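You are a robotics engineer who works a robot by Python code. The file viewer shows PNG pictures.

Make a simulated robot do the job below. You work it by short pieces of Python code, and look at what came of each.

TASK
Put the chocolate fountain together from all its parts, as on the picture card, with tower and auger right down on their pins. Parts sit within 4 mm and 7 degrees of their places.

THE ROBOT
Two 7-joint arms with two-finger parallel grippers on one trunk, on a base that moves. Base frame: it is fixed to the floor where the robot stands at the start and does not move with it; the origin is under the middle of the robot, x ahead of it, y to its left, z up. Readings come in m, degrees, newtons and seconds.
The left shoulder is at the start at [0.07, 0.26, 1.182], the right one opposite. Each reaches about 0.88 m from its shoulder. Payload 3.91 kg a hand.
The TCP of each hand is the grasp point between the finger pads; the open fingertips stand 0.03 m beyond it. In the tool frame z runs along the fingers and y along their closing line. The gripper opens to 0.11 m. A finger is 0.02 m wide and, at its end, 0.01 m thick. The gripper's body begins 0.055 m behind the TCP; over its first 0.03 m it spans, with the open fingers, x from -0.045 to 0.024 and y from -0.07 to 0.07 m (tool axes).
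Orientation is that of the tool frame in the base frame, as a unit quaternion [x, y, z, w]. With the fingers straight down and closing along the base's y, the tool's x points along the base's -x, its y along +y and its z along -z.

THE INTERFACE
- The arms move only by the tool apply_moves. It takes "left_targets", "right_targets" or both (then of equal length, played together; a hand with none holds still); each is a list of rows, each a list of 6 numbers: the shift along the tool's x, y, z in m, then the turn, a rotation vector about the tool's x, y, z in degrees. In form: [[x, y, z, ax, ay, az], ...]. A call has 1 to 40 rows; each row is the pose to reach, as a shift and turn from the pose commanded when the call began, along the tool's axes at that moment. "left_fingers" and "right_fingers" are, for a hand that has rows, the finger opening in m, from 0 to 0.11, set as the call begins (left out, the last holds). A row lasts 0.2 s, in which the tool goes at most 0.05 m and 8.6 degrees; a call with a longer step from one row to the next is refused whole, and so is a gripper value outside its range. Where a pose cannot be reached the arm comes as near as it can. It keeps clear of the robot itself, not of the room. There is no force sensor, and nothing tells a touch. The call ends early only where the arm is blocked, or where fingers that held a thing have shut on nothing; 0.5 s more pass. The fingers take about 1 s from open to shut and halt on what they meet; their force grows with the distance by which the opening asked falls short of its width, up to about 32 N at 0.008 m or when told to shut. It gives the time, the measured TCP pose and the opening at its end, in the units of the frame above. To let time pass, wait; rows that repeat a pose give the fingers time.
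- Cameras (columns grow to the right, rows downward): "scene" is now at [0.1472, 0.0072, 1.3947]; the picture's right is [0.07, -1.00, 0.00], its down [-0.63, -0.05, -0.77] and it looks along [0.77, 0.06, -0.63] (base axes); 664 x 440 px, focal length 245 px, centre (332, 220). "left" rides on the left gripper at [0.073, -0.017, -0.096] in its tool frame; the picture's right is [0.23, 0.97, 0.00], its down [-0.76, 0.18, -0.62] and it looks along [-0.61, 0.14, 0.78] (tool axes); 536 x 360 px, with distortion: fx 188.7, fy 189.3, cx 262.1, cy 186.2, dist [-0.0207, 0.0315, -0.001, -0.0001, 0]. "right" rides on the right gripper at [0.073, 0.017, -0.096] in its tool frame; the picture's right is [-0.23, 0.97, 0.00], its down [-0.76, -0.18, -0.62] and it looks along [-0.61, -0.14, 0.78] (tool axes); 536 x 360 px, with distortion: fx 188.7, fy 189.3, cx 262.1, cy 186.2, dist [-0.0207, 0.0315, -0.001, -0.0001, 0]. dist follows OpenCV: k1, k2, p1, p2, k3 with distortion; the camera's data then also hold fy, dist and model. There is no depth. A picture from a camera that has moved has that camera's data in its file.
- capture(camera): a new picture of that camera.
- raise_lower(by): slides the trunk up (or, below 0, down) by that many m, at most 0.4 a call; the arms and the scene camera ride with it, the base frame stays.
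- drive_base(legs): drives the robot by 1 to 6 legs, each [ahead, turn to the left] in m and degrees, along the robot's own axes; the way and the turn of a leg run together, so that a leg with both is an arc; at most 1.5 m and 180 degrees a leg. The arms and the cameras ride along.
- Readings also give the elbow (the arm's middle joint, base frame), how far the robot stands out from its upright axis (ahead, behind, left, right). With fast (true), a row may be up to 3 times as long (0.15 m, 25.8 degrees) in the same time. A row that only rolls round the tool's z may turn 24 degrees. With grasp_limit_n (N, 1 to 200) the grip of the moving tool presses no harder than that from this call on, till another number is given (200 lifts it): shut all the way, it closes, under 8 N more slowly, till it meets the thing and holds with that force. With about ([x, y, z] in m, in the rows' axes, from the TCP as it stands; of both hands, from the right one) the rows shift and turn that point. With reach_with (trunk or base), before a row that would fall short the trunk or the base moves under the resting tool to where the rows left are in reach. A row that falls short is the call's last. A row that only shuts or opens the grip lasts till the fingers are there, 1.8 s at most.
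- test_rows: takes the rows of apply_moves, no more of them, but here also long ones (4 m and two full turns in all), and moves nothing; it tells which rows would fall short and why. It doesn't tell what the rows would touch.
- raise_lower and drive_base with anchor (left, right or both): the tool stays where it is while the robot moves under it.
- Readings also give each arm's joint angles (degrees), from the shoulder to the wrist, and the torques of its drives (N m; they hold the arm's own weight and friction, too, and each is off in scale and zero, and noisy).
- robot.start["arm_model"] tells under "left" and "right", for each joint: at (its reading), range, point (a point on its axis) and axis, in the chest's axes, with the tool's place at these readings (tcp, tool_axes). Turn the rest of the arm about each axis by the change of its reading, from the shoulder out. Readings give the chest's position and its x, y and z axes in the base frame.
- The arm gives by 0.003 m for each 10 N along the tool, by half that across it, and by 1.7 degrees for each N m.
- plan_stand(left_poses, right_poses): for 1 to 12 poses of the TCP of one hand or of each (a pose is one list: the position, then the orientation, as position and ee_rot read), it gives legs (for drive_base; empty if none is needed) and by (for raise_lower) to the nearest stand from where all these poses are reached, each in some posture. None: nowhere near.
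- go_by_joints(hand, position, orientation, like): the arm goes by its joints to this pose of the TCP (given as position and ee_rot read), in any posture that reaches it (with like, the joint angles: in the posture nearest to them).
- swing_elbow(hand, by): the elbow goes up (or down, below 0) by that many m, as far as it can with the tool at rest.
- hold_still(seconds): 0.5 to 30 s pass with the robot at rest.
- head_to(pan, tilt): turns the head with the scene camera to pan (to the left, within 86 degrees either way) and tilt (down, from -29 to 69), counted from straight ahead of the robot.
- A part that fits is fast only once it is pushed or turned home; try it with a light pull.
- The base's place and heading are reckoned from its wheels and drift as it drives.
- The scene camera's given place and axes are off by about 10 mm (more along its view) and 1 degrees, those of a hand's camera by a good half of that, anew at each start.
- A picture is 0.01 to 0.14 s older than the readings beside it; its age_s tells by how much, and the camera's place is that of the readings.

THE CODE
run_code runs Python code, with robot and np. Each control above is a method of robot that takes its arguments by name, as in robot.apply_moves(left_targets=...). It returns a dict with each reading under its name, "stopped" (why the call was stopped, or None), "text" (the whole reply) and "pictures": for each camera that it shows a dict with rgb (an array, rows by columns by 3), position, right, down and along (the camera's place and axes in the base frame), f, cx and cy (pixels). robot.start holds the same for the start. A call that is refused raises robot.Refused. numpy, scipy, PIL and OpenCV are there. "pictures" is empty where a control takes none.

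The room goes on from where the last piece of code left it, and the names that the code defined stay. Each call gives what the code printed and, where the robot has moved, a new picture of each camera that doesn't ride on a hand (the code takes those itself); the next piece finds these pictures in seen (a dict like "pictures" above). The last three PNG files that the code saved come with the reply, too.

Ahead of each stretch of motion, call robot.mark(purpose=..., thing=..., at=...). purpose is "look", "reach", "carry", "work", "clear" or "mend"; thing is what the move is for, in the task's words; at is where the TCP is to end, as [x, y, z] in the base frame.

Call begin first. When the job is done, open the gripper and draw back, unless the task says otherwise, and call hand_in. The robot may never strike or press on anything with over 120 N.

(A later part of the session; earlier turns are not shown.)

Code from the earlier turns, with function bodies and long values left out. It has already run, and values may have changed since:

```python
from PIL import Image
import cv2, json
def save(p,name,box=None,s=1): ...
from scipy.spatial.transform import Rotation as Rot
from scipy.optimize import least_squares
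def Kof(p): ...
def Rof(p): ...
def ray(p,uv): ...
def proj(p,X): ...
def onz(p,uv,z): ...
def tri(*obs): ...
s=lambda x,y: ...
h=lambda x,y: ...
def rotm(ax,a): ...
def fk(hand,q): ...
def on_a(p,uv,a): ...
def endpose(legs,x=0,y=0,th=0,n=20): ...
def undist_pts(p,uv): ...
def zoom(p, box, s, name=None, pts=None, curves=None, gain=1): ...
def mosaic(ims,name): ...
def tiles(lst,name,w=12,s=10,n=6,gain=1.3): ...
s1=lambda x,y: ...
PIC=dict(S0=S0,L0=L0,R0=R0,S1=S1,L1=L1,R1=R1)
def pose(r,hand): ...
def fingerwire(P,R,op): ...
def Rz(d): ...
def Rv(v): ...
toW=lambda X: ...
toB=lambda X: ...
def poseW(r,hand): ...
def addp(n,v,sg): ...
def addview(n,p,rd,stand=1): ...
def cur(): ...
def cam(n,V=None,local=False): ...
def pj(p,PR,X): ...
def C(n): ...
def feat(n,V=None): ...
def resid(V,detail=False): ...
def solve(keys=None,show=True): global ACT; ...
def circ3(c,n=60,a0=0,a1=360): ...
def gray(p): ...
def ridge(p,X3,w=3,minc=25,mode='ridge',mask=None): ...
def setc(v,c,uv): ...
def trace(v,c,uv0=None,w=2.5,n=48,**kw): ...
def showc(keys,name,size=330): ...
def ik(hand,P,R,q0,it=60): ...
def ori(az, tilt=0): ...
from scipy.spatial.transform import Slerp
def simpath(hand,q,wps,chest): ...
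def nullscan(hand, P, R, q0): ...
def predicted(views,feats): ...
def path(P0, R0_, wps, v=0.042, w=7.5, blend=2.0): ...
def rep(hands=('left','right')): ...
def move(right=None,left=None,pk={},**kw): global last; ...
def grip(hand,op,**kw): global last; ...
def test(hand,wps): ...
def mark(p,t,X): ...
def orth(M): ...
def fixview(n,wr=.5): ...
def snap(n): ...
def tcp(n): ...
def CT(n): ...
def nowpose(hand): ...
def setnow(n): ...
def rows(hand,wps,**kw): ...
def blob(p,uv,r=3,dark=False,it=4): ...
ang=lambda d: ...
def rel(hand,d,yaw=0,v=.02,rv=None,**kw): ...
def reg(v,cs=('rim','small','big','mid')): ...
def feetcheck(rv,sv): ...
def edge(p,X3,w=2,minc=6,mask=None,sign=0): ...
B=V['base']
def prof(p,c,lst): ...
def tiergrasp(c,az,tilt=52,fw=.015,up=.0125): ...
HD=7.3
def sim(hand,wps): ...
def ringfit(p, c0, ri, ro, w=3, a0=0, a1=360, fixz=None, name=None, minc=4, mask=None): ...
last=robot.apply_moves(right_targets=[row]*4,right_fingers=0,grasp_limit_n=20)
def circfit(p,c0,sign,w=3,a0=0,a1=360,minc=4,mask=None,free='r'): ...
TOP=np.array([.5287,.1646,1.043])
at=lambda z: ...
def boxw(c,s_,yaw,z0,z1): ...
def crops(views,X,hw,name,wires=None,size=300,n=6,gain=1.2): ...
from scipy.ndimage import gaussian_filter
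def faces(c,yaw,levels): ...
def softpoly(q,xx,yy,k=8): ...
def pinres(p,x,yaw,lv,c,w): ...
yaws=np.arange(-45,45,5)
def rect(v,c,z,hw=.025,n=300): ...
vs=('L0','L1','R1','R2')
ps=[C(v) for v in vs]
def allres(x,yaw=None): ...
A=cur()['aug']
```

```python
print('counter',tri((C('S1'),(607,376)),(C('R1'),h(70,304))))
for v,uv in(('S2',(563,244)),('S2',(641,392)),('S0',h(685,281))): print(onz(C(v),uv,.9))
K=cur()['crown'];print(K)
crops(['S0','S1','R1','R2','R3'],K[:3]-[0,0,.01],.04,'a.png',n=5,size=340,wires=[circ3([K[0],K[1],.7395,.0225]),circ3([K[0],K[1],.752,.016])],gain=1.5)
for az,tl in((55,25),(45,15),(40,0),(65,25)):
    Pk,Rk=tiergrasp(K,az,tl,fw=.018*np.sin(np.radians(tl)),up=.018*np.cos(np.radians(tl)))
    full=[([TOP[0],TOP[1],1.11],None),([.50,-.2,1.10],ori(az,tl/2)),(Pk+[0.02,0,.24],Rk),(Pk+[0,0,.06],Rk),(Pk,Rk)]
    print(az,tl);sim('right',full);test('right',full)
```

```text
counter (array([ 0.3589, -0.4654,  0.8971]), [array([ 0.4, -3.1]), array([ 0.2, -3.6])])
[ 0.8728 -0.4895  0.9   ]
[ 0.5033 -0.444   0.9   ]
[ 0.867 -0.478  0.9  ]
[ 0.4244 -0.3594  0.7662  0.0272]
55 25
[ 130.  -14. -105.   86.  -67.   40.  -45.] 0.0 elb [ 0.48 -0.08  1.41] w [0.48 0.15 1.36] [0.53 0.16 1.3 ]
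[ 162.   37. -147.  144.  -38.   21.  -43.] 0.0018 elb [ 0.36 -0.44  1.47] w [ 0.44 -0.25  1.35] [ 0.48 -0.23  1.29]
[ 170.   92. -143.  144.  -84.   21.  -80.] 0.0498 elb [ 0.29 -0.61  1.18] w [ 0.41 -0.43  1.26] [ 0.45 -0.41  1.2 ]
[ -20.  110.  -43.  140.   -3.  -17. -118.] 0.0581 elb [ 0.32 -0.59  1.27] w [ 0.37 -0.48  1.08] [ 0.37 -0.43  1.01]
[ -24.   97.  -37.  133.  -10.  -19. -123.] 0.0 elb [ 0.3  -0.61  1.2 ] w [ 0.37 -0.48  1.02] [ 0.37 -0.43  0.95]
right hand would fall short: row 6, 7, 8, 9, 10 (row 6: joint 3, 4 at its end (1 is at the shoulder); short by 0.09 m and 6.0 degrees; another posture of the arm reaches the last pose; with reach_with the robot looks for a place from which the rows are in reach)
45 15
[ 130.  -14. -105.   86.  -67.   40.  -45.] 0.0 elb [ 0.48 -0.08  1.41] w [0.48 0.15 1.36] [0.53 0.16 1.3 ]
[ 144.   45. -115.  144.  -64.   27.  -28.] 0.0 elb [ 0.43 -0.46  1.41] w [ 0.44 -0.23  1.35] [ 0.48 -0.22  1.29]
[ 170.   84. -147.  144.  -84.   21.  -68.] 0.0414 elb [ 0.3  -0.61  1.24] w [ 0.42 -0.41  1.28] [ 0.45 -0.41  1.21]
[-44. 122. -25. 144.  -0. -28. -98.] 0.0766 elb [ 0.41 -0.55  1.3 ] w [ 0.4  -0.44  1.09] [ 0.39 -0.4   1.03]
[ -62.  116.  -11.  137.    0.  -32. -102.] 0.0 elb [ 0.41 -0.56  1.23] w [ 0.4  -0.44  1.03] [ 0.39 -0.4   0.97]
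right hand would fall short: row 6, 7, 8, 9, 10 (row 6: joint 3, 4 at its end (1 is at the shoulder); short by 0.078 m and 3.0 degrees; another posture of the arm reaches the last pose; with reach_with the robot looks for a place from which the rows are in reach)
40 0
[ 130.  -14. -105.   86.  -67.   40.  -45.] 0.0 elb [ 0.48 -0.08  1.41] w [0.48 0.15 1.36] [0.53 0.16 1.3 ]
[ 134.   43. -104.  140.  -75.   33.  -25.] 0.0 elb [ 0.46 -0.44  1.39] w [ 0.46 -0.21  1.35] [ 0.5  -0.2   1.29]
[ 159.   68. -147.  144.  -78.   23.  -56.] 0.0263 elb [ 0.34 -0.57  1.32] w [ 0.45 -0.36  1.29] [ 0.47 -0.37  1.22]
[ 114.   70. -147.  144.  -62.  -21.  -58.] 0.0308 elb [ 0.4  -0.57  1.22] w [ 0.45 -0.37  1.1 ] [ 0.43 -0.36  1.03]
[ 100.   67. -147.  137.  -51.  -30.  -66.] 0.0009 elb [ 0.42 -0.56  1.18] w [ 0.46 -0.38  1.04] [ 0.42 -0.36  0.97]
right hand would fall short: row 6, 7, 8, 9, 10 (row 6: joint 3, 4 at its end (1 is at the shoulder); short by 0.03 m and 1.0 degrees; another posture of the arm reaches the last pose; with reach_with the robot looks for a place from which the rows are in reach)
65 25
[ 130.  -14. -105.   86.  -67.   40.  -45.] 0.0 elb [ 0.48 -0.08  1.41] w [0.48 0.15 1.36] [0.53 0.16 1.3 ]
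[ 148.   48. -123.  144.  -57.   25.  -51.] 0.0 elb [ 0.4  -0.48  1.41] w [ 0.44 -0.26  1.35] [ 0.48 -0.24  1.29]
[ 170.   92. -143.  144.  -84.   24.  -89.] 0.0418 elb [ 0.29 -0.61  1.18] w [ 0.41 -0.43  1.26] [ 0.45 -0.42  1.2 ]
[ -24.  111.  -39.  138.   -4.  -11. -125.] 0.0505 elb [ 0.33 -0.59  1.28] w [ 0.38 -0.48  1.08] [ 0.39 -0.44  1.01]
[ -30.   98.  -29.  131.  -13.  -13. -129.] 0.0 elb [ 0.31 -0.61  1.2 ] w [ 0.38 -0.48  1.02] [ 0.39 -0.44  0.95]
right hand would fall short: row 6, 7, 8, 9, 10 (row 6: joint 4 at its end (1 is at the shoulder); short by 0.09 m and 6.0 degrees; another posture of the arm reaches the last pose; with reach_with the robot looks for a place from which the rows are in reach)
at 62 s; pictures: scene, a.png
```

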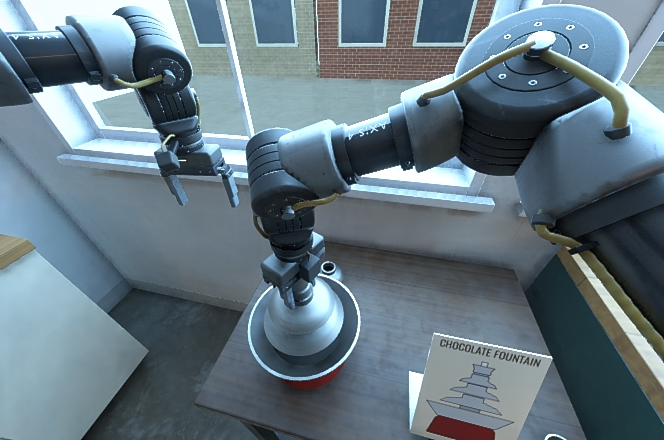

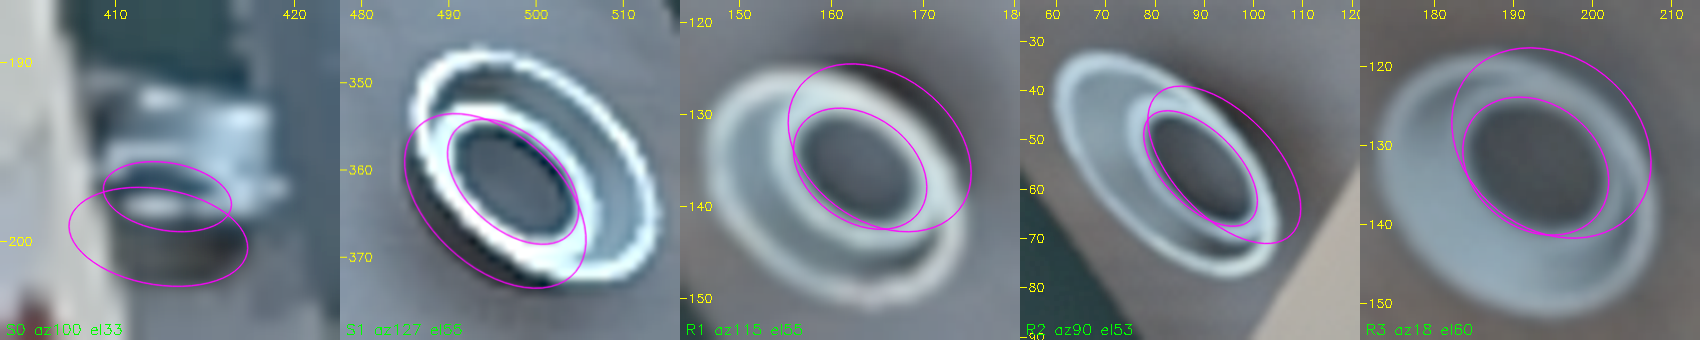

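```python
def sim2(hand,l,q=None):
    q=np.array(last[hand+'_joint angles'] if q is None else q);p,R,_,_=fk(hand,q);ch=toW(last['chest position'])
    for P2,R2,dz in l:
        c2=ch+[0,0,dz];P2=(np.array(P2)-c2)@Rz(HD);R2=Rz(-HD)@R2;sl=Slerp([0,1],Rot.from_matrix([R,R2]));me=0
        for t in np.linspace(0,1,12)[1:]: q,e=ik(hand,p+(P2-p)*t,sl(t).as_matrix(),q);me=max(me,e)
        p,R=P2,R2;pts=fk(hand,q)[2]@Rz(HD).T+c2;print(q.round(0),round(me,4),'elb',pts[3].round(2),'w',pts[4].round(2),pts[5].round(2))
for az,tl,dz in((5,20,.2),(5,10,.2),(5,20,.24)):
    Pk,Rk=tiergrasp(K,az,tl,fw=.018*np.sin(np.radians(tl)),up=.018*np.cos(np.radians(tl)));print(az,tl,dz)
    sim2('right',[([TOP[0],TOP[1],1.11],ori(65),0),([.58,-.38,1.06],ori(az),0),([.58,-.38,1.06],ori(az),dz),([.47,-.375,.95],Rk,dz),(Pk+[0,0,.06],Rk,dz),(Pk,Rk,dz),([.47,-.375,.95],Rk,dz),([.56,-.35,1.07],Rk,dz),([.58,-.15,1.13],ori(30,tl),dz),([TOP[0],TOP[1],1.14],ori(50,tl),dz),([TOP[0],TOP[1],1.075],ori(50,tl),dz)])
Sm=cur()['small'];print('left')
sim2('left',[([Sm[0]-.01,Sm[1],1.07],ori(120),0),([Sm[0],Sm[1],.792],ori(120),0),([Sm[0]-.01,Sm[1],1.0],ori(120),0),([TOP[0],TOP[1],1.13],ori(120),0),([TOP[0],TOP[1],1.04],ori(120),0),([A[0],A[1],1.05],ori(120),0),([A[0],A[1],.99],ori(120),0),([A[0],A[1],1.19],ori(120),.2),([TOP[0],TOP[1],1.31],ori(120),.2),([TOP[0],TOP[1],1.08],ori(120),.2)])
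```

```text
5 20 0.2
[ 130.  -14. -105.   85.  -67.   40.  -45.] 0.0 elb [ 0.48 -0.08  1.41] w [0.48 0.15 1.36] [0.53 0.16 1.3 ]
[ 142.   61. -132.  118.  -84.   23.  -38.] 0.0 elb [ 0.4  -0.54  1.33] w [ 0.55 -0.36  1.32] [ 0.58 -0.38  1.25]
[ 114.   61. -138.  116.  -61.   -1.  -38.] 0.0 elb [ 0.45 -0.53  1.44] w [ 0.58 -0.38  1.33] [ 0.58 -0.38  1.25]
[  86.   77. -143.  131.  -19.  -45.  -64.] 0.0 elb [ 0.36 -0.59  1.35] w [ 0.41 -0.43  1.19] [ 0.41 -0.38  1.13]
[  57.   64. -144.  119.   19.  -49.  -81.] 0.0 elb [ 0.4  -0.55  1.26] w [ 0.35 -0.42  1.07] [ 0.35 -0.37  1.02]
[  50.   56. -143.  107.   22.  -45.  -76.] 0.0 elb [ 0.41 -0.52  1.22] w [ 0.35 -0.42  1.02] [ 0.35 -0.37  0.96]
[  86.   77. -143.  131.  -19.  -45.  -64.] 0.0 elb [ 0.36 -0.59  1.35] w [ 0.41 -0.43  1.19] [ 0.41 -0.38  1.13]
[ 113.   69. -137.  134.  -55.  -29.  -32.] 0.0 elb [ 0.41 -0.56  1.42] w [ 0.5  -0.37  1.32] [ 0.5  -0.36  1.25]
[ 114.   35. -126.  136.  -55.  -20.  -19.] 0.0 elb [ 0.54 -0.4   1.5 ] w [ 0.53 -0.19  1.39] [ 0.52 -0.18  1.31]
[ 111.  -11. -112.  107.  -54.   -7.  -15.] 0.0 elb [ 0.55 -0.1   1.5 ] w [0.48 0.1  1.39] [0.49 0.11 1.32]
[ 103.  -13. -118.  104.  -51.  -14.  -18.] 0.0 elb [ 0.55 -0.08  1.45] w [0.48 0.1  1.33] [0.49 0.11 1.25]
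5 10 0.2
[ 130.  -14. -105.   85.  -67.   40.  -45.] 0.0 elb [ 0.48 -0.08  1.41] w [0.48 0.15 1.36] [0.53 0.16 1.3 ]
[ 142.   61. -132.  118.  -84.   23.  -38.] 0.0 elb [ 0.4  -0.54  1.33] w [ 0.55 -0.36  1.32] [ 0.58 -0.38  1.25]
[ 114.   61. -138.  116.  -61.   -1.  -38.] 0.0 elb [ 0.45 -0.53  1.44] w [ 0.58 -0.38  1.33] [ 0.58 -0.38  1.25]
[  92.   71. -143.  129.  -37.  -36.  -47.] 0.0 elb [ 0.4  -0.57  1.36] w [ 0.46 -0.41  1.2 ] [ 0.44 -0.38  1.14]
[  67.   62. -143.  118.   -9.  -43.  -59.] 0.0 elb [ 0.42 -0.54  1.28] w [ 0.41 -0.41  1.09] [ 0.39 -0.36  1.03]
[  58.   55. -142.  107.   -2.  -40.  -59.] 0.0 elb [ 0.44 -0.51  1.24] w [ 0.41 -0.4   1.03] [ 0.39 -0.36  0.97]
[  92.   71. -143.  129.  -37.  -36.  -47.] 0.0 elb [ 0.4  -0.57  1.36] w [ 0.46 -0.41  1.2 ] [ 0.44 -0.38  1.14]
[ 115.   64. -138.  129.  -59.  -16.  -30.] 0.0 elb [ 0.43 -0.55  1.44] w [ 0.53 -0.36  1.33] [ 0.53 -0.35  1.26]
[ 115.   32. -125.  130.  -57.   -7.  -20.] 0.0 elb [ 0.55 -0.38  1.51] w [ 0.55 -0.17  1.39] [ 0.55 -0.17  1.32]
[ 111.  -14. -112.   99.  -56.    7.  -19.] 0.0 elb [ 0.54 -0.08  1.5 ] w [0.49 0.12 1.4 ] [0.51 0.14 1.33]
[ 104.  -16. -118.   96.  -54.    1.  -21.] 0.0 elb [ 0.55 -0.07  1.46] w [0.5  0.13 1.34] [0.51 0.14 1.26]
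5 20 0.24
[ 130.  -14. -105.   85.  -67.   40.  -45.] 0.0 elb [ 0.48 -0.08  1.41] w [0.48 0.15 1.36] [0.53 0.16 1.3 ]
[ 142.   61. -132.  118.  -84.   23.  -38.] 0.0 elb [ 0.4  -0.54  1.33] w [ 0.55 -0.36  1.32] [ 0.58 -0.38  1.25]
[ 107.   60. -139.  113.  -55.   -5.  -40.] 0.0 elb [ 0.46 -0.53  1.46] w [ 0.58 -0.38  1.33] [ 0.58 -0.38  1.25]
[  76.   73. -143.  125.   -7.  -45.  -69.] 0.0 elb [ 0.38 -0.58  1.37] w [ 0.41 -0.43  1.19] [ 0.41 -0.38  1.13]
[  52.   59. -143.  111.   21.  -46.  -78.] 0.0 elb [ 0.41 -0.53  1.27] w [ 0.35 -0.42  1.08] [ 0.35 -0.37  1.02]
[  46.   52. -141.   98.   22.  -42.  -72.] 0.0 elb [ 0.41 -0.5   1.23] w [ 0.35 -0.42  1.02] [ 0.35 -0.37  0.96]
[  76.   73. -142.  125.   -7.  -45.  -69.] 0.0 elb [ 0.38 -0.58  1.37] w [ 0.41 -0.43  1.19] [ 0.41 -0.38  1.13]
[ 105.   68. -138.  130.  -47.  -33.  -38.] 0.0 elb [ 0.42 -0.56  1.44] w [ 0.51 -0.38  1.32] [ 0.5  -0.36  1.25]
[ 108.   34. -128.  134.  -52.  -26.  -22.] 0.0 elb [ 0.55 -0.39  1.51] w [ 0.54 -0.19  1.38] [ 0.52 -0.18  1.31]
[ 105.  -12. -115.  105.  -54.  -12.  -17.] 0.0 elb [ 0.55 -0.09  1.51] w [0.48 0.1  1.39] [0.49 0.11 1.32]
[  98.  -13. -120.  101.  -50.  -17.  -21.] 0.0 elb [ 0.56 -0.08  1.46] w [0.49 0.11 1.33] [0.49 0.11 1.25]
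left
[ 117.  -11. -140.   46.  -66.   56.   80.] 0.0 elb [0.5  0.23 1.33] w [0.71 0.12 1.3 ] [0.76 0.17 1.26]
[  85.  -15. -146.   29.  -51.   42.   85.] 0.0 elb [0.52 0.21 1.13] w [0.72 0.14 1.04] [0.77 0.17 0.98]
[ 110.   -8. -133.   49.  -66.   45.   82.] 0.0 elb [0.51 0.24 1.29] w [0.71 0.13 1.25] [0.76 0.17 1.19]
[ 129.   16. -100.  113.  -76.   35.  121.] 0.0 elb [0.43 0.39 1.41] w [0.48 0.17 1.38] [0.53 0.16 1.32]
[ 119.   16. -104.  119.  -71.   22.  126.] 0.0 elb [0.47 0.39 1.36] w [0.5  0.17 1.3 ] [0.53 0.16 1.23]
[ 114.    4. -133.   51.  -74.   44.   67.] 0.0 elb [0.5  0.32 1.32] w [0.72 0.25 1.3 ] [0.75 0.29 1.24]
[ 109.    6. -130.   54.  -70.   37.   71.] 0.0 elb [0.51 0.34 1.29] w [0.72 0.25 1.24] [0.75 0.29 1.18]
[ 109.    6. -130.   54.  -70.   37.   71.] 0.0 elb [0.51 0.34 1.49] w [0.72 0.25 1.44] [0.75 0.29 1.38]
[125.  17. -98. 115. -78.  31. 122.] 0.0 elb [0.44 0.39 1.59] w [0.49 0.17 1.57] [0.53 0.16 1.5 ]
[  99.   13. -112.  116.  -69.   -0.  123.] 0.0 elb [0.51 0.38 1.43] w [0.53 0.16 1.35] [0.53 0.16 1.27]
at 62 s; pictures: none, as the robot has not moved
```

```python
def both(right,left,dl=0,dr=0,**kw):
    a=dict(right_targets=[[0]*6]*dr+rows('right',right),left_targets=[[0]*6]*dl+rows('left',left))
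    n=max(len(v) for v in a.values())
    for v in a.values(): v+=[v[-1]]*(n-len(v))
    return a
P,R=nowpose('right')
rw=[([P[0],P[1],1.12],ori(65),.03),([.58,-.38,1.06],ori(5))]
lw=[([Sm[0]-.005,Sm[1],1.07],ori(120)),([Sm[0],Sm[1],.845],ori(120),.035)]
tx=robot.test_rows(**both(rw,lw+[([Sm[0],Sm[1],.79],None)],dl=6))['text'];print(tx)
if tx.startswith('every'):
    mark('clear','middle tier',[P[0],P[1],1.12]);grip('right',.08)
    mark('reach','small tier',[Sm[0],Sm[1],.792])
    last=robot.apply_moves(**both(rw,lw,dl=6),left_fingers=.07);rep()
    snap('L21');snap('S21');snap('R21');p=C('L21')
    zoom(p,(0,0,536,300),2.5,'a.png',curves=[proj(p,circ3(Sm))])
    zoom(PIC['S21'],(235,235,400,395),5,'b.png',curves=[proj(C('S21'),circ3([TOP[0],TOP[1],.986,.0242]))])
```

```text
every row is in reach
t 62.7 stopped None {"right joints allow a turn about the tool's z of": [220.0, -90.0]} chest [0.1134 0.0099 1.1827]
right [0.5263 0.1618 0.9992] z [ 0.004  0.004 -1.   ] az 65.33 op 0.0796 q [118.2, -15.2, -108.9, 91.6, -62.1, 26.1, -39.2] tq [20.2, 6.59, 5.33, -1.89, -0.08, 0.06, -0.02] elb [ 0.517 -0.072  1.338]
t 68.0 stopped None {"left joints allow a turn about the tool's z of": [260.0, -110.0], "right joints allow a turn about the tool's z of": [210.0, -130.0]} chest [0.114  0.0084 1.1829]
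left [0.7665 0.1653 0.8457] z [-0.0009  0.0018 -1.    ] az 119.96 op 0.07 q [91.5, -12.2, -137.5, 34.4, -59.4, 38.6, 79.5] tq [26.9, 0.28, 2.86, -3.93, 0.04, -0.12, -0.19] elb [0.525 0.224 1.17 ]
right [ 0.5806 -0.3784  1.061 ] z [-0.0038 -0.0024 -1.    ] az 4.62 op 0.0796 q [144.8, 58.9, -136.8, 118.6, -80.9, 23.6, -37.0] tq [14.12, -11.13, 6.0, -0.64, -0.02, 0.01, -0.02] elb [ 0.397 -0.533  1.345]
at 68 s; pictures: scene, a.png, b.png
```

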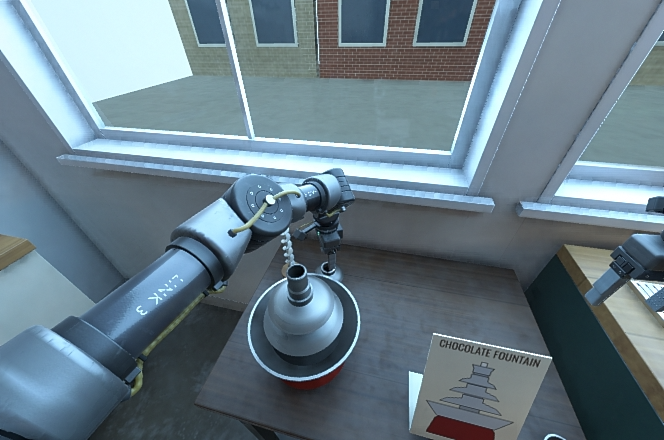

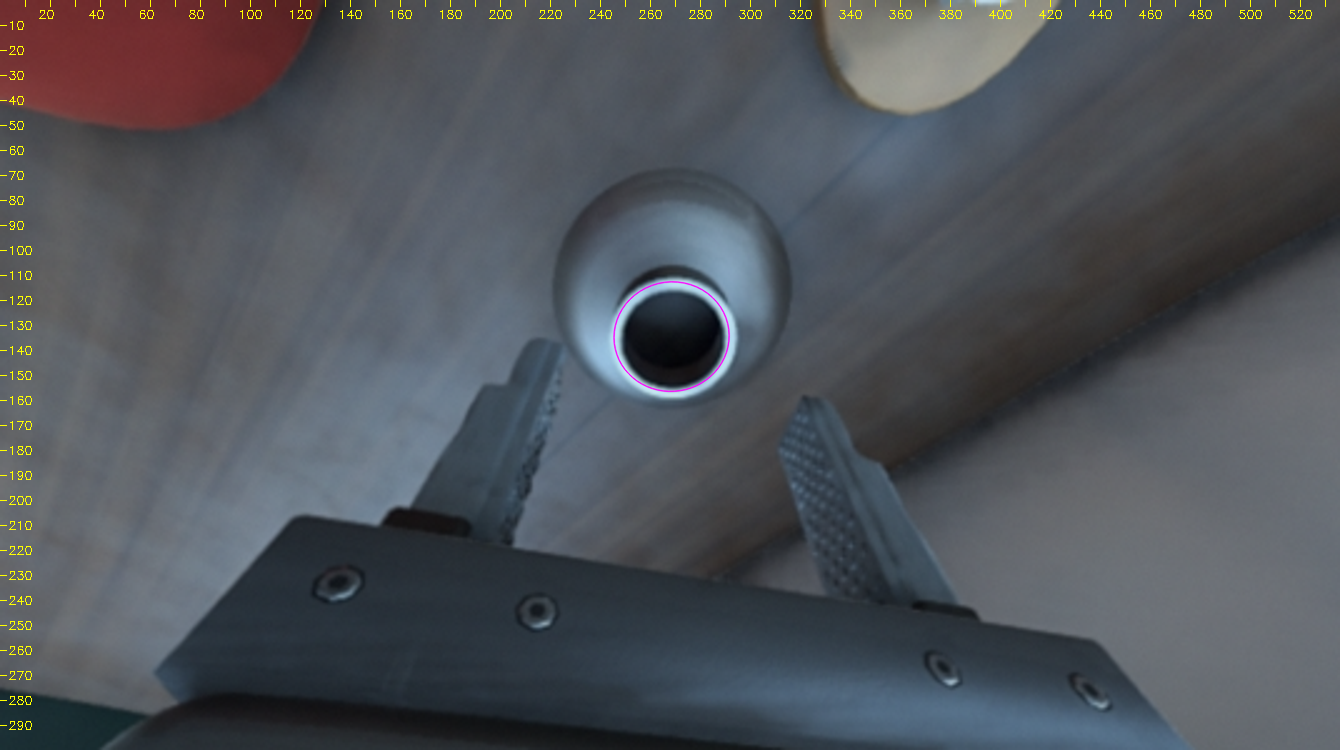

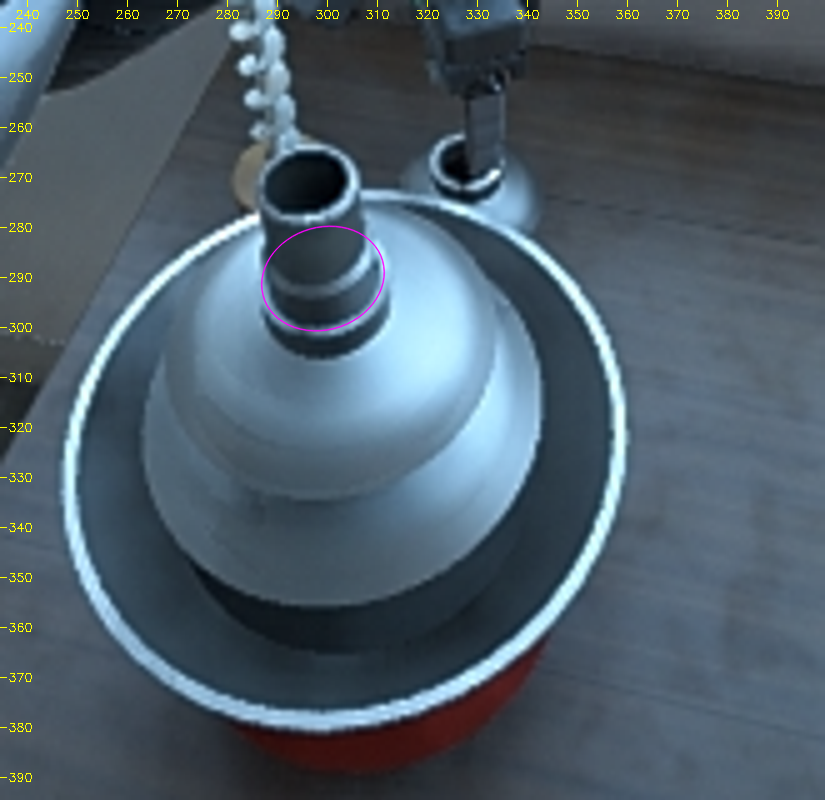

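```python
def links(hand,q,ch=None):
    ch=toW(last['chest position']) if ch is None else ch
    p,R,pts,ax=fk(hand,q);u=(pts[2]-pts[1]);u/=np.linalg.norm(u)
    ue=pts[1]+u*.3783;off=(pts[3]-ue)/.031
    Re=rotm(ax[3],np.radians(q[3]));f=Re@u;fs=pts[4]-f*.232
    W=lambda X:np.array(X)@Rz(HD).T+ch
    return dict(sh=W(pts[1]),ue=W(ue),el=W(pts[3]),fs=W(fs),w5=W(pts[4]),w6=W(pts[5]),tcp=W(p),eax=Rz(HD)@ax[3],ax5=Rz(HD)@ax[4])
Lk=links('left',last['left_joint angles']);print(Lk)
def ring3(c,ax,r_):
    ax=ax/np.linalg.norm(ax);a=np.cross(ax,[0,0,1.]);a/=np.linalg.norm(a);b=np.cross(ax,a);t=np.linspace(0,2*np.pi,40)[:,None];return c+r_*(np.cos(t)*a+np.sin(t)*b)
def armwire(L):
    u=L['ue']-L['sh'];f=L['w5']-L['fs']
    return [ring3(L['sh']+u*.55,u,.035),ring3(L['sh']+u*.75,u,.05),ring3(L['el']+L['eax']*.05,L['eax'],.045),ring3(L['el']-L['eax']*.05,L['eax'],.045),ring3(L['fs']+f*.6,f,.035),np.array([L[k] for k in('ue','el','fs','w5','w6','tcp')])]
p=C('S21');zoom(p,(60,150,370,380),4,'a.png',curves=[proj(p,c_) for c_ in armwire(Lk)],gain=1.3)
p=C('R21');zoom(p,(0,0,536,360),2,'b.png',gain=1.2)
ch=toW(last['chest position'])
for dz in(0,.03,-.03):
  print(dz)
  for m,q in sorted(nullscan('left',(np.array([Sm[0],Sm[1],.794])-ch-[0,0,dz])@Rz(HD),Rz(-HD)@ori(120),last['left_joint angles']),key=lambda a:a[1][2])[::2]:
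    L=links('left',q,ch+[0,0,dz]);rimp=circ3(np.r_[TOP,.019],24)
    sg=lambda a,b:np.linalg.norm(np.linspace(a,b,40)[:,None]-rimp,axis=2).min().round(3)
    print(q.round(0),L['el'].round(3),'upper',sg(L['sh'],L['ue']),'fore',sg(L['fs'],L['w5']),'elbow axis',sg(L['el']-.05*L['eax'],L['el']+.05*L['eax']))
```

```text
{'sh': array([0.1502, 0.2753, 1.183 ]), 'ue': array([0.527 , 0.243 , 1.1926]), 'el': array([0.5259, 0.2221, 1.1698]), 'fs': array([0.5445, 0.2377, 1.1892]), 'w5': array([0.7301, 0.1335, 1.097 ]), 'w6': array([0.767 , 0.1649, 1.0365]), 'tcp': array([0.7674, 0.1653, 0.8465]), 'eax': array([ 0.0805,  0.7368, -0.6713]), 'ax5': array([-0.5944, -0.5051, -0.6257])}
0
[  87.  -14. -147.   33.  -48.   42.   88.] [0.523 0.217 1.138] upper 0.13 fore 0.098 elbow axis 0.097
[  80.  -19. -146.   13.  -60.   46.   72.] [0.508 0.183 1.095] upper 0.078 fore 0.061 elbow axis 0.044
[  81.  -17. -143.   18.  -59.   43.   74.] [0.512 0.192 1.105] upper 0.09 fore 0.071 elbow axis 0.055
[  85.  -15. -143.   27.  -54.   41.   81.] [0.519 0.208 1.124] upper 0.114 fore 0.089 elbow axis 0.079
0.03
[  79.  -17. -147.   19.  -53.   44.   79.] [0.509 0.195 1.118] upper 0.104 fore 0.079 elbow axis 0.07
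-0.03
[  80.  -21. -147.    6.  -67.   50.   66.] [0.504 0.169 1.067] upper 0.049 fore 0.038 elbow axis 0.017
[  81.  -20. -145.    8.  -67.   48.   65.] [0.506 0.172 1.072] upper 0.054 fore 0.043 elbow axis 0.02
[  90.  -12. -141.   36.  -54.   39.   84.] [0.526 0.224 1.13 ] upper 0.126 fore 0.098 elbow axis 0.093
[  89.  -13. -139.   33.  -58.   38.   80.] [0.525 0.22  1.123] upper 0.118 fore 0.094 elbow axis 0.084
[  83.  -17. -137.   15.  -67.   41.   67.] [0.514 0.187 1.09 ] upper 0.073 fore 0.061 elbow axis 0.037
[  85.  -16. -135.   20.  -66.   38.   69.] [0.518 0.197 1.099] upper 0.085 fore 0.071 elbow axis 0.049
at 68 s; pictures: a.png, b.png
```

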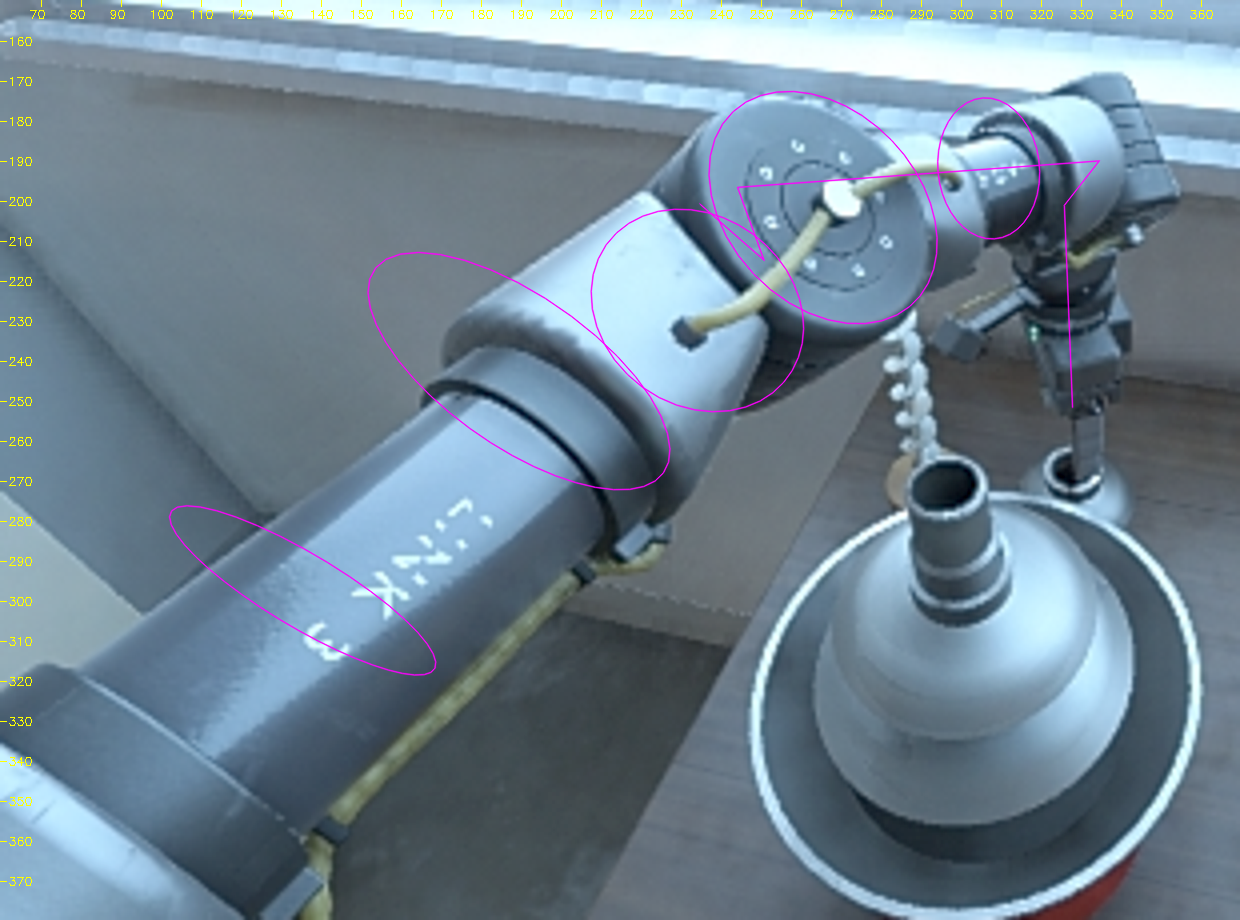

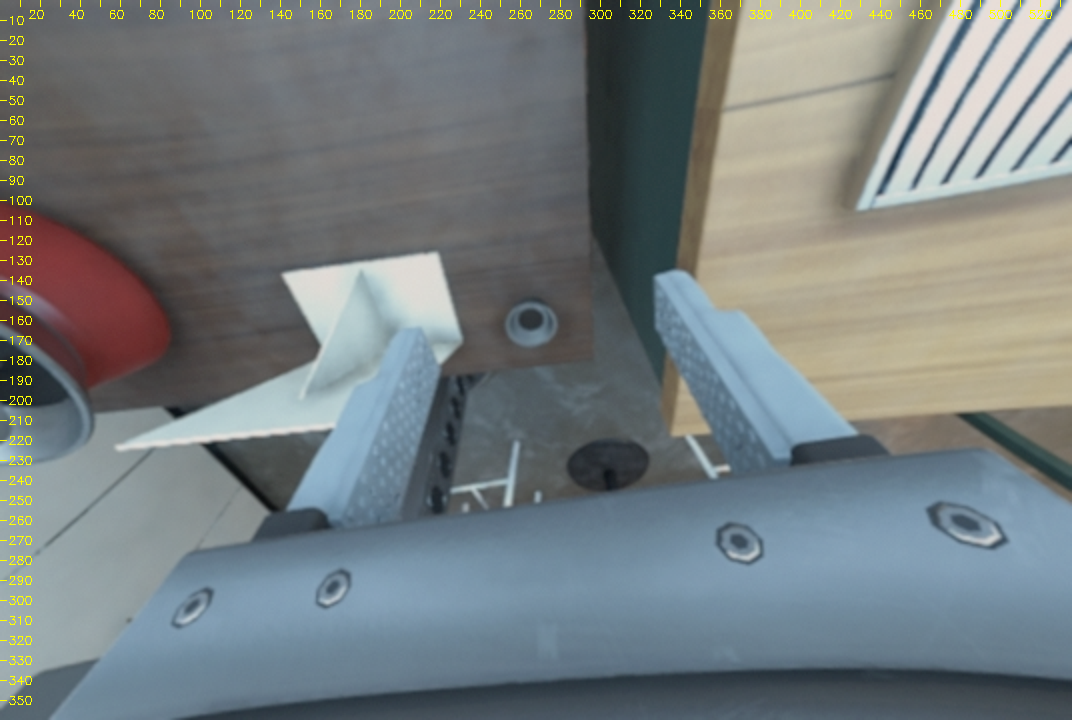

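```python
c=ringfit(C('L21'),Sm,.0191,.0231);print(c-tcp('L21')[0])
last=robot.raise_lower(by=-.04);rep(['left'])
snap('L22');c=ringfit(C('L22'),Sm,.0191,.0231,name='a.png');P,R=tcp('L22');print(c-P)
```

```text
ring [0.7661 0.1655 0.7762] ri,ro 0.019 0.0232 90 90 mad mm 0.09
[-0.001  -0.0003 -0.0694]
t 69.2 stopped None {} chest [0.1137 0.0082 1.1419]
left [0.766  0.1669 0.8073] z [ 0.0009  0.0027 -1.    ] az 119.96 op 0.07 q [91.7, -11.9, -137.3, 35.1, -59.3, 38.3, 79.9] tq [25.64, -0.01, 2.49, -3.63, 0.08, 0.08, -0.35] elb [0.527 0.224 1.133]
ring [0.7659 0.1666 0.7762] ri,ro 0.0191 0.0231 90 90 mad mm 0.07
[-0.0005 -0.0007 -0.0302]
at 69 s; pictures: scene, a.png
```

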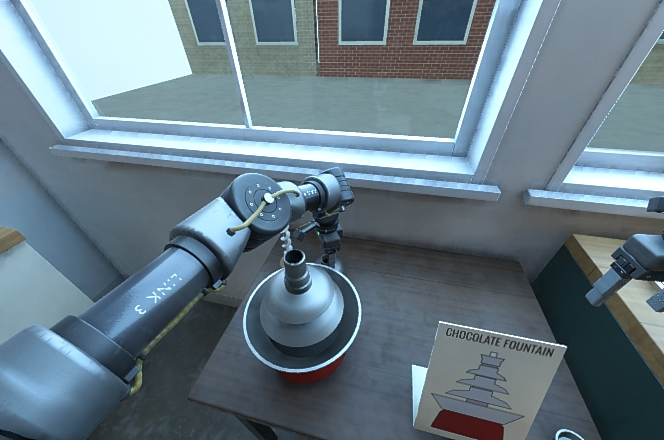

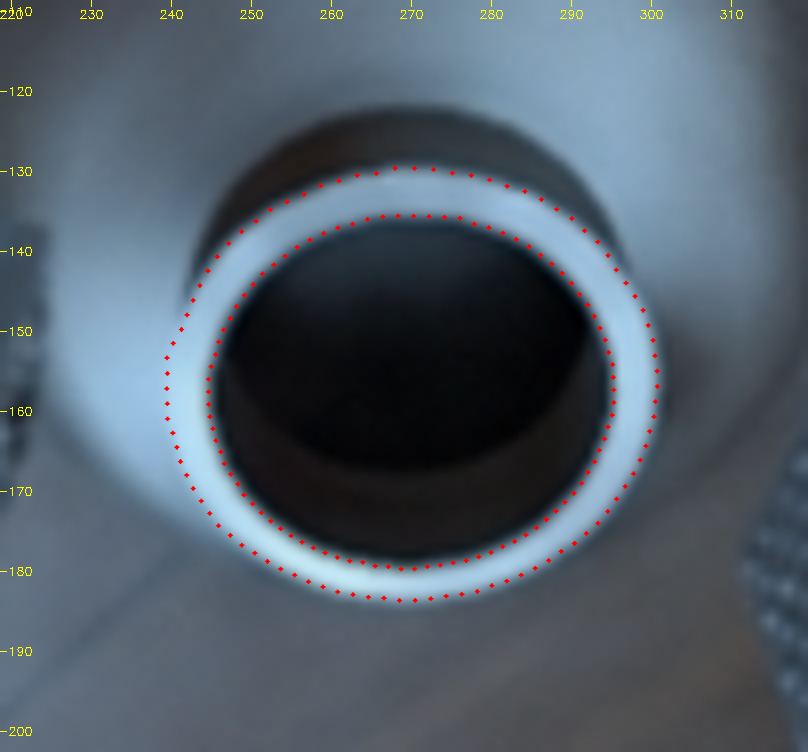

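```python
setnow('L22');rel('left',(c-P)+[0,0,.017],v=.012)
grip('left',0,grasp_limit_n=20)
snap('L23');c=ringfit(C('L23'),Sm,.0191,.0231,name='a.png');P,R=tcp('L23');cT=(c-P)@R;upT=R[2].copy();print(cT,upT)
```

```text
4 rows
t 70.7 stopped None {"left joints allow a turn about the tool's z of": [260.0, -100.0]} chest [0.114  0.0083 1.1419]
left [0.7653 0.1654 0.7921] z [-0.0009  0.0018 -1.    ] az 119.96 op 0.07 q [89.9, -12.5, -138.3, 33.4, -58.3, 38.5, 79.9] tq [26.57, -0.69, 2.71, -3.68, -0.03, -0.01, -0.35] elb [0.525 0.22  1.118]
t 72.0 stopped None {"left joints allow a turn about the tool's z of": [260.0, -100.0]} chest [0.1138 0.0082 1.1419]
left [0.7652 0.1651 0.7925] z [-0.0009  0.0018 -1.    ] az 119.96 op 0.0451 q [89.9, -12.6, -138.4, 33.3, -58.4, 38.6, 79.9] tq [26.05, -1.19, 3.04, -4.05, 0.13, 0.06, -0.17] elb [0.527 0.22  1.118]
ring [0.7649 0.1663 0.7759] ri,ro 0.0191 0.0231 90 85 mad mm 0.07
[ 0.0009 -0.      0.0165] [ 0.0024 -0.0002 -1.    ]
at 72 s; pictures: scene, a.png
```

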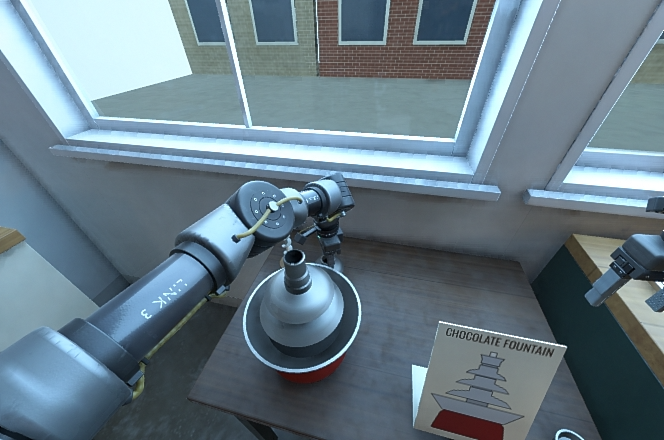

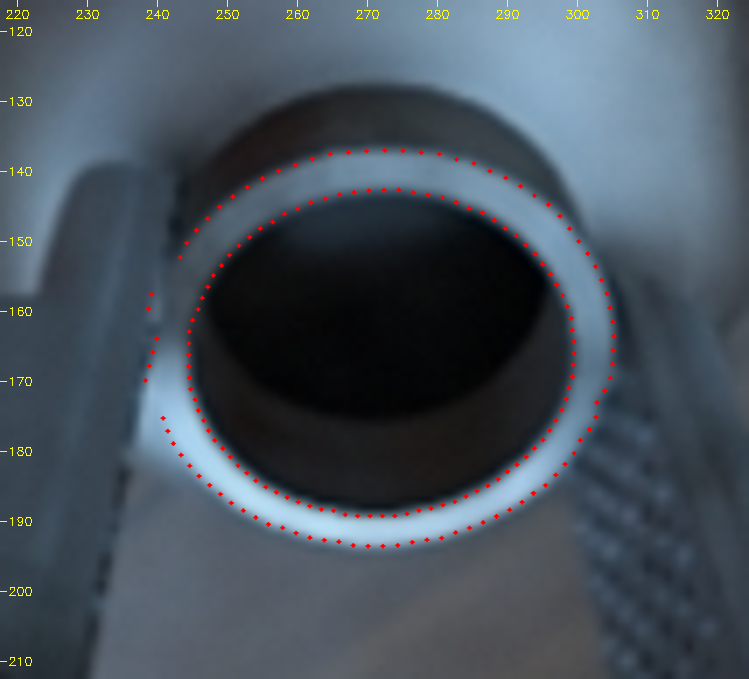

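```python
setnow('L23');Rp=R.copy();TOP=np.array([.5286,.1642,1.043])
at=lambda z:np.array([TOP[0],TOP[1],z])-Rp@cT
wp=[(P+[0,0,.05],Rp,.025),(P+[-.003,0,.19],Rp),([.67,.165,1.12],Rp),(at(1.112),Rp),(at(1.069),Rp,.02)]
tx=robot.test_rows(left_targets=rows('left',wp))['text'];print(tx)
if tx.startswith('every'):
    mark('carry','small tier',at(1.024));move(left=wp)
    snap('L24');snap('S24');p=C('L24');P,R=tcp('L24');c=ringfit(p,P+R@cT,.0191,.0231);print((c-P)@R)
    zoom(p,(200,95,340,215),7,'a.png',curves=[proj(p,circ3(np.r_[TOP,.016]))],gain=1.2)
```

```text
every row is in reach
17 rows
t 75.8 stopped None {"left joints allow a turn about the tool's z of": [300.0, -50.0]} chest [0.1139 0.0084 1.1417]
left [0.5299 0.1645 1.0832] z [-0.0009  0.0018 -1.    ] az 119.96 op 0.045 q [134.7, 15.0, -109.3, 114.7, -65.1, 36.3, 123.0] tq [16.37, 0.48, 5.7, -3.55, 0.12, -0.07, -0.29] elb [0.41  0.383 1.398]
ring [0.5291 0.1646 1.0674] ri,ro 0.019 0.0232 90 82 mad mm 0.1
[ 0.0008 -0.      0.0163]
at 76 s; pictures: scene, a.png
```

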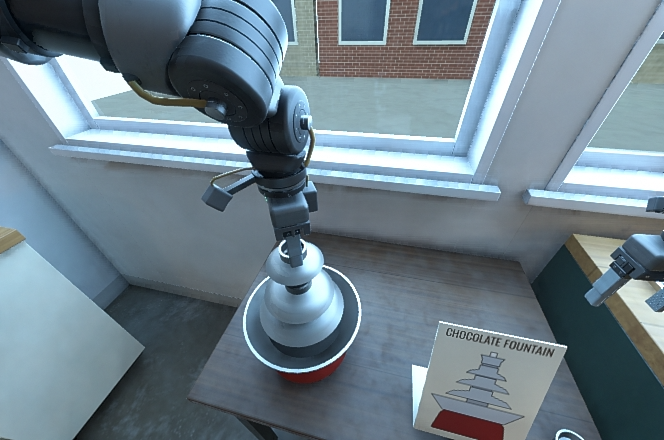

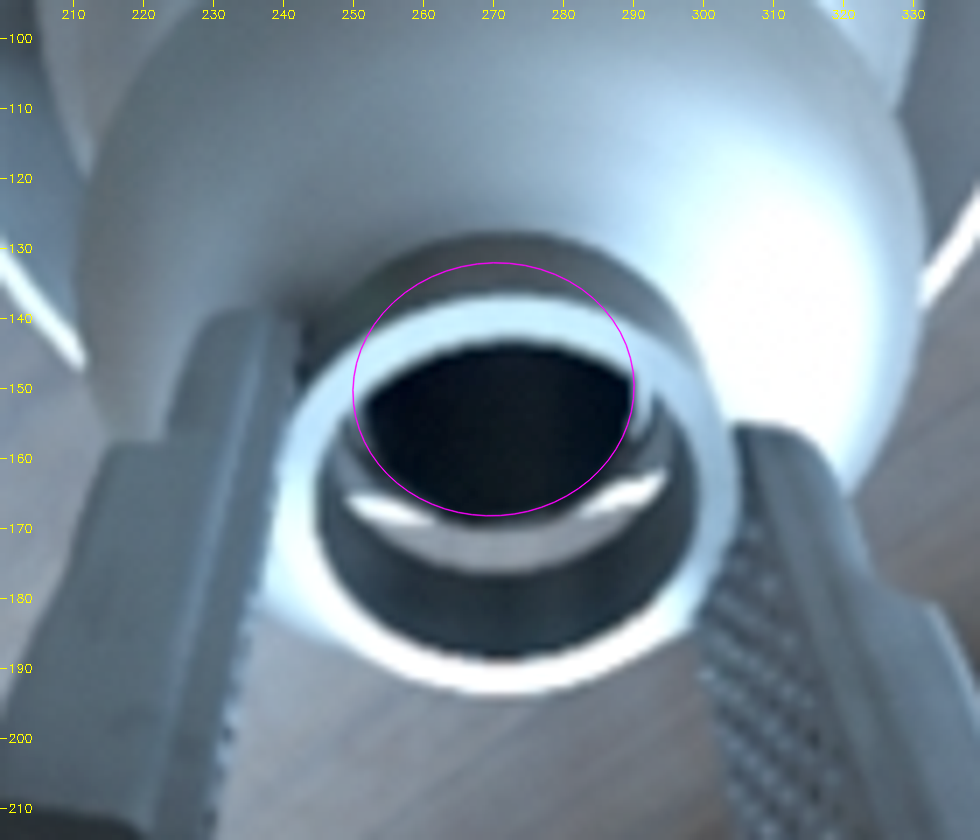

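```python
ui=np.vstack([edge(p,circ3(np.r_[TOP,.016],8,a,b),1.8,6,sign=1) for a,b in((235,255),(15,38))])
uo=edge(p,circ3([TOP[0],TOP[1],1.043,.0177],30,265,360),2,10,sign=1)
Xi=np.array([onz(p,q,1.043)[:2] for q in ui]);Xo=np.array([onz(p,q,1.043)[:2] for q in uo])
t13=circfit(C('R13'),[.5288,.1655,1.0426,.0174],-1,w=1.5,a0=150,a1=260)
r_=least_squares(lambda x:np.r_[np.linalg.norm(Xi-x,axis=1)-.016,np.linalg.norm(Xo-x,axis=1)-t13[3]]*1e3,TOP[:2],loss='soft_l1',f_scale=.3);print(r_.x-c[:2],r_.fun.round(1))
zoom(p,(235,125,310,200),11,'a.png',pts=np.vstack([ui,uo]),curves=[proj(p,circ3([c[0],c[1],1.043,t13[3]]))],gain=1.7);
```

```text
circle [0.529  0.1655 1.0426 0.0179] 90 mad mm 0.04
[-0.0002 -0.0002] [-0.6 -0.5 -0.5 -0.5 -0.6 -0.  -0.1  0.1 -0.2 -0.3 -0.3 -0.1 -0.2  1.6  0.8  0.5  0.2 -0.1 -0.1 -0.3 -0.5 -0.4 -0.1 -0.1 -0.1  0.1  0.2  0.   0.
 -0.   0.1  0.2  0.2  0.2  0.4  0.4  0.1 -0.1 -0.2 -0.2 -0.1 -0.1  0. ]
at 76 s; pictures: a.png
```

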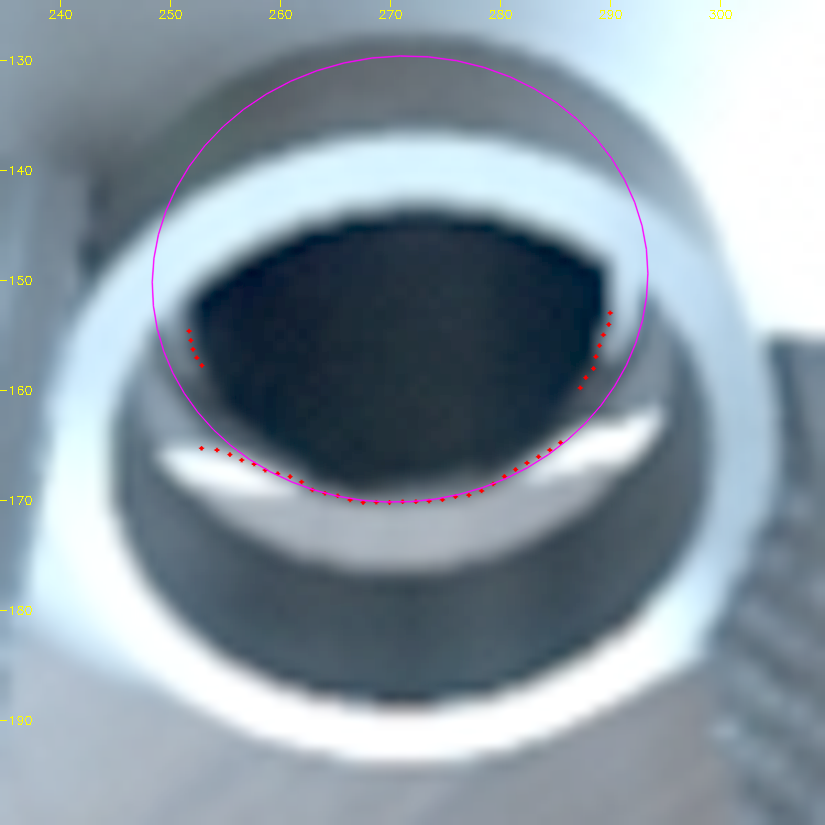

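```python
setnow('L24');d=np.array([-.0002,-.0002,0])
move(left=[(P+d+[0,0,-.014],R,.007),(P+d+[0,0,1.0215-c[2]],R,.012)])
snap('L25');snap('S25');p=C('L25');P,R=tcp('L25');c=P+R@cT;print(c,R@upT)
t=circfit(p,np.r_[TOP,.016],1,w=3,free='z');print(t[:3]-c)
zoom(p,(200,105,340,235),6.5,'a.png',curves=[proj(p,circ3(t)),proj(p,circ3(np.r_[c,.0231]))],gain=1.2);
```

```text
7 rows
t 77.5 stopped None {"left joints allow a turn about the tool's z of": [300.0, -40.0]} chest [0.1131 0.0082 1.1422]
left [0.529  0.1632 1.0414] z [ 0.0009  0.0027 -1.    ] az 119.96 op 0.045 q [130.3, 14.5, -111.1, 117.5, -62.8, 29.9, 125.6] tq [14.76, 0.65, 4.9, -2.96, 0.31, -0.17, -0.23] elb [0.432 0.38  1.376]
[0.5285 0.1639 1.0249] [-0.0017 -0.0009  1.    ]
circle [0.5303 0.1623 1.0412 0.016 ] 90 mad mm 0.07
[ 0.0018 -0.0016  0.0162]
at 78 s; pictures: scene, a.png
```

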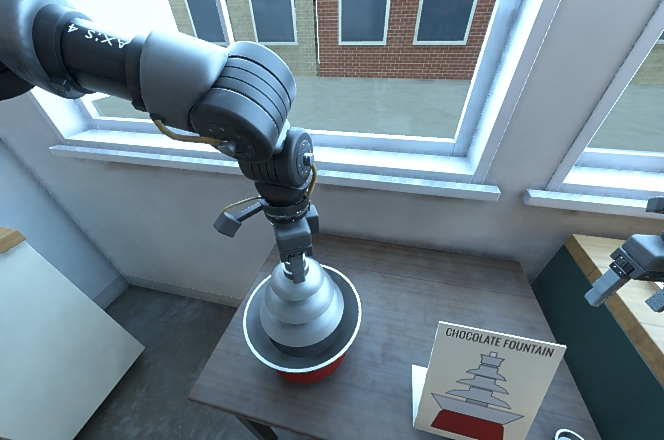

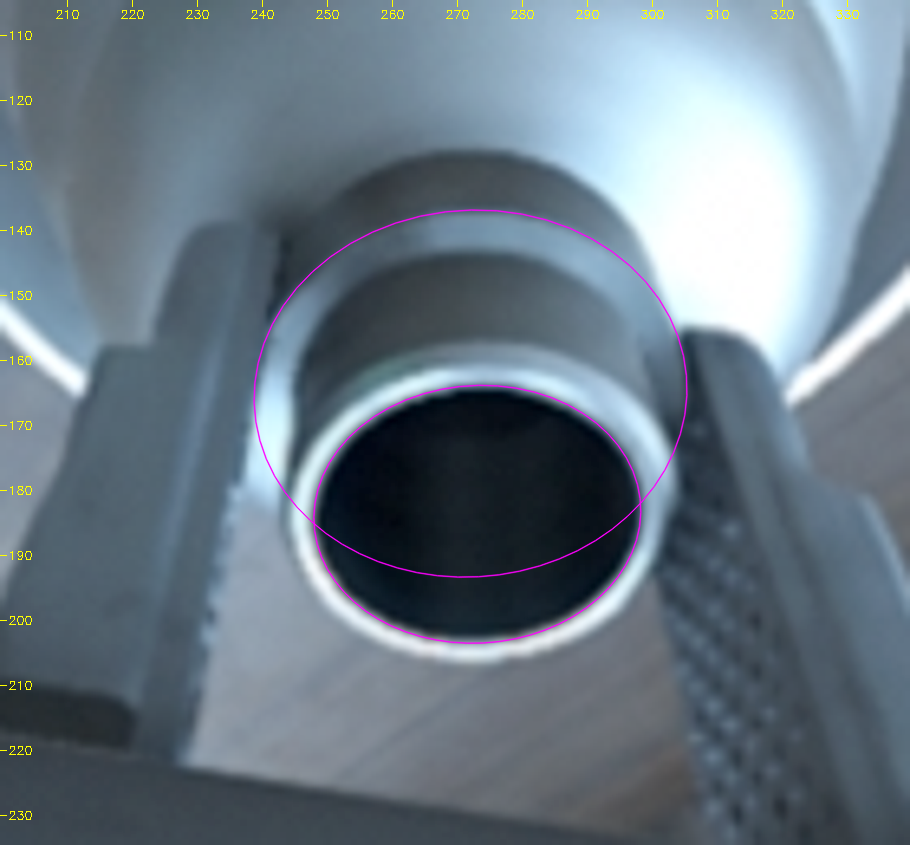

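```python
mark('clear','small tier',[P[0],P[1],1.105]);grip('left',.064)
mark('reach','auger',[A[0],A[1],.993])
move(left=[([P[0],P[1],1.108],ori(120),.03),([A[0]-.01,A[1]-.005,1.085],ori(120)),([A[0],A[1],1.035],ori(120),.025)])
snap('L26');snap('S26');p=C('L26')
zoom(p,(220,40,320,190),6.5,'a.png',curves=[proj(p,circ3(np.r_[A,.008]))]+[proj(p,c_) for c_ in boxw(A,.018,-1,.7475,.767)[:1]])
zoom(PIC['S26'],(235,180,400,385),4.5,'b.png',curves=[proj(C('S26'),circ3([TOP[0],TOP[1],1.0243,.0211]))]);
```

```text
t 78.3 stopped None {"left joints allow a turn about the tool's z of": [300.0, -40.0]} chest [0.1137 0.0082 1.142 ]
left [0.5282 0.1635 1.0381] z [-0.      0.0045 -1.    ] az 119.96 op 0.064 q [130.0, 14.5, -111.2, 117.8, -62.7, 29.5, 125.8] tq [17.74, 1.32, 5.5, -3.28, 0.12, -0.1, -0.22] elb [0.43  0.38  1.375]
13 rows
t 81.3 stopped None {"left joints allow a turn about the tool's z of": [250.0, -110.0]} chest [0.1141 0.0083 1.1424]
left [0.7515 0.2885 1.0362] z [ 0.0036 -0.0071 -1.    ] az 119.84 op 0.064 q [118.8, 2.6, -140.0, 52.9, -67.4, 51.5, 70.5] tq [24.93, 1.55, 2.68, -4.53, 0.01, -0.09, -0.27] elb [0.488 0.316 1.305]
at 81 s; pictures: scene, a.png, b.png
```

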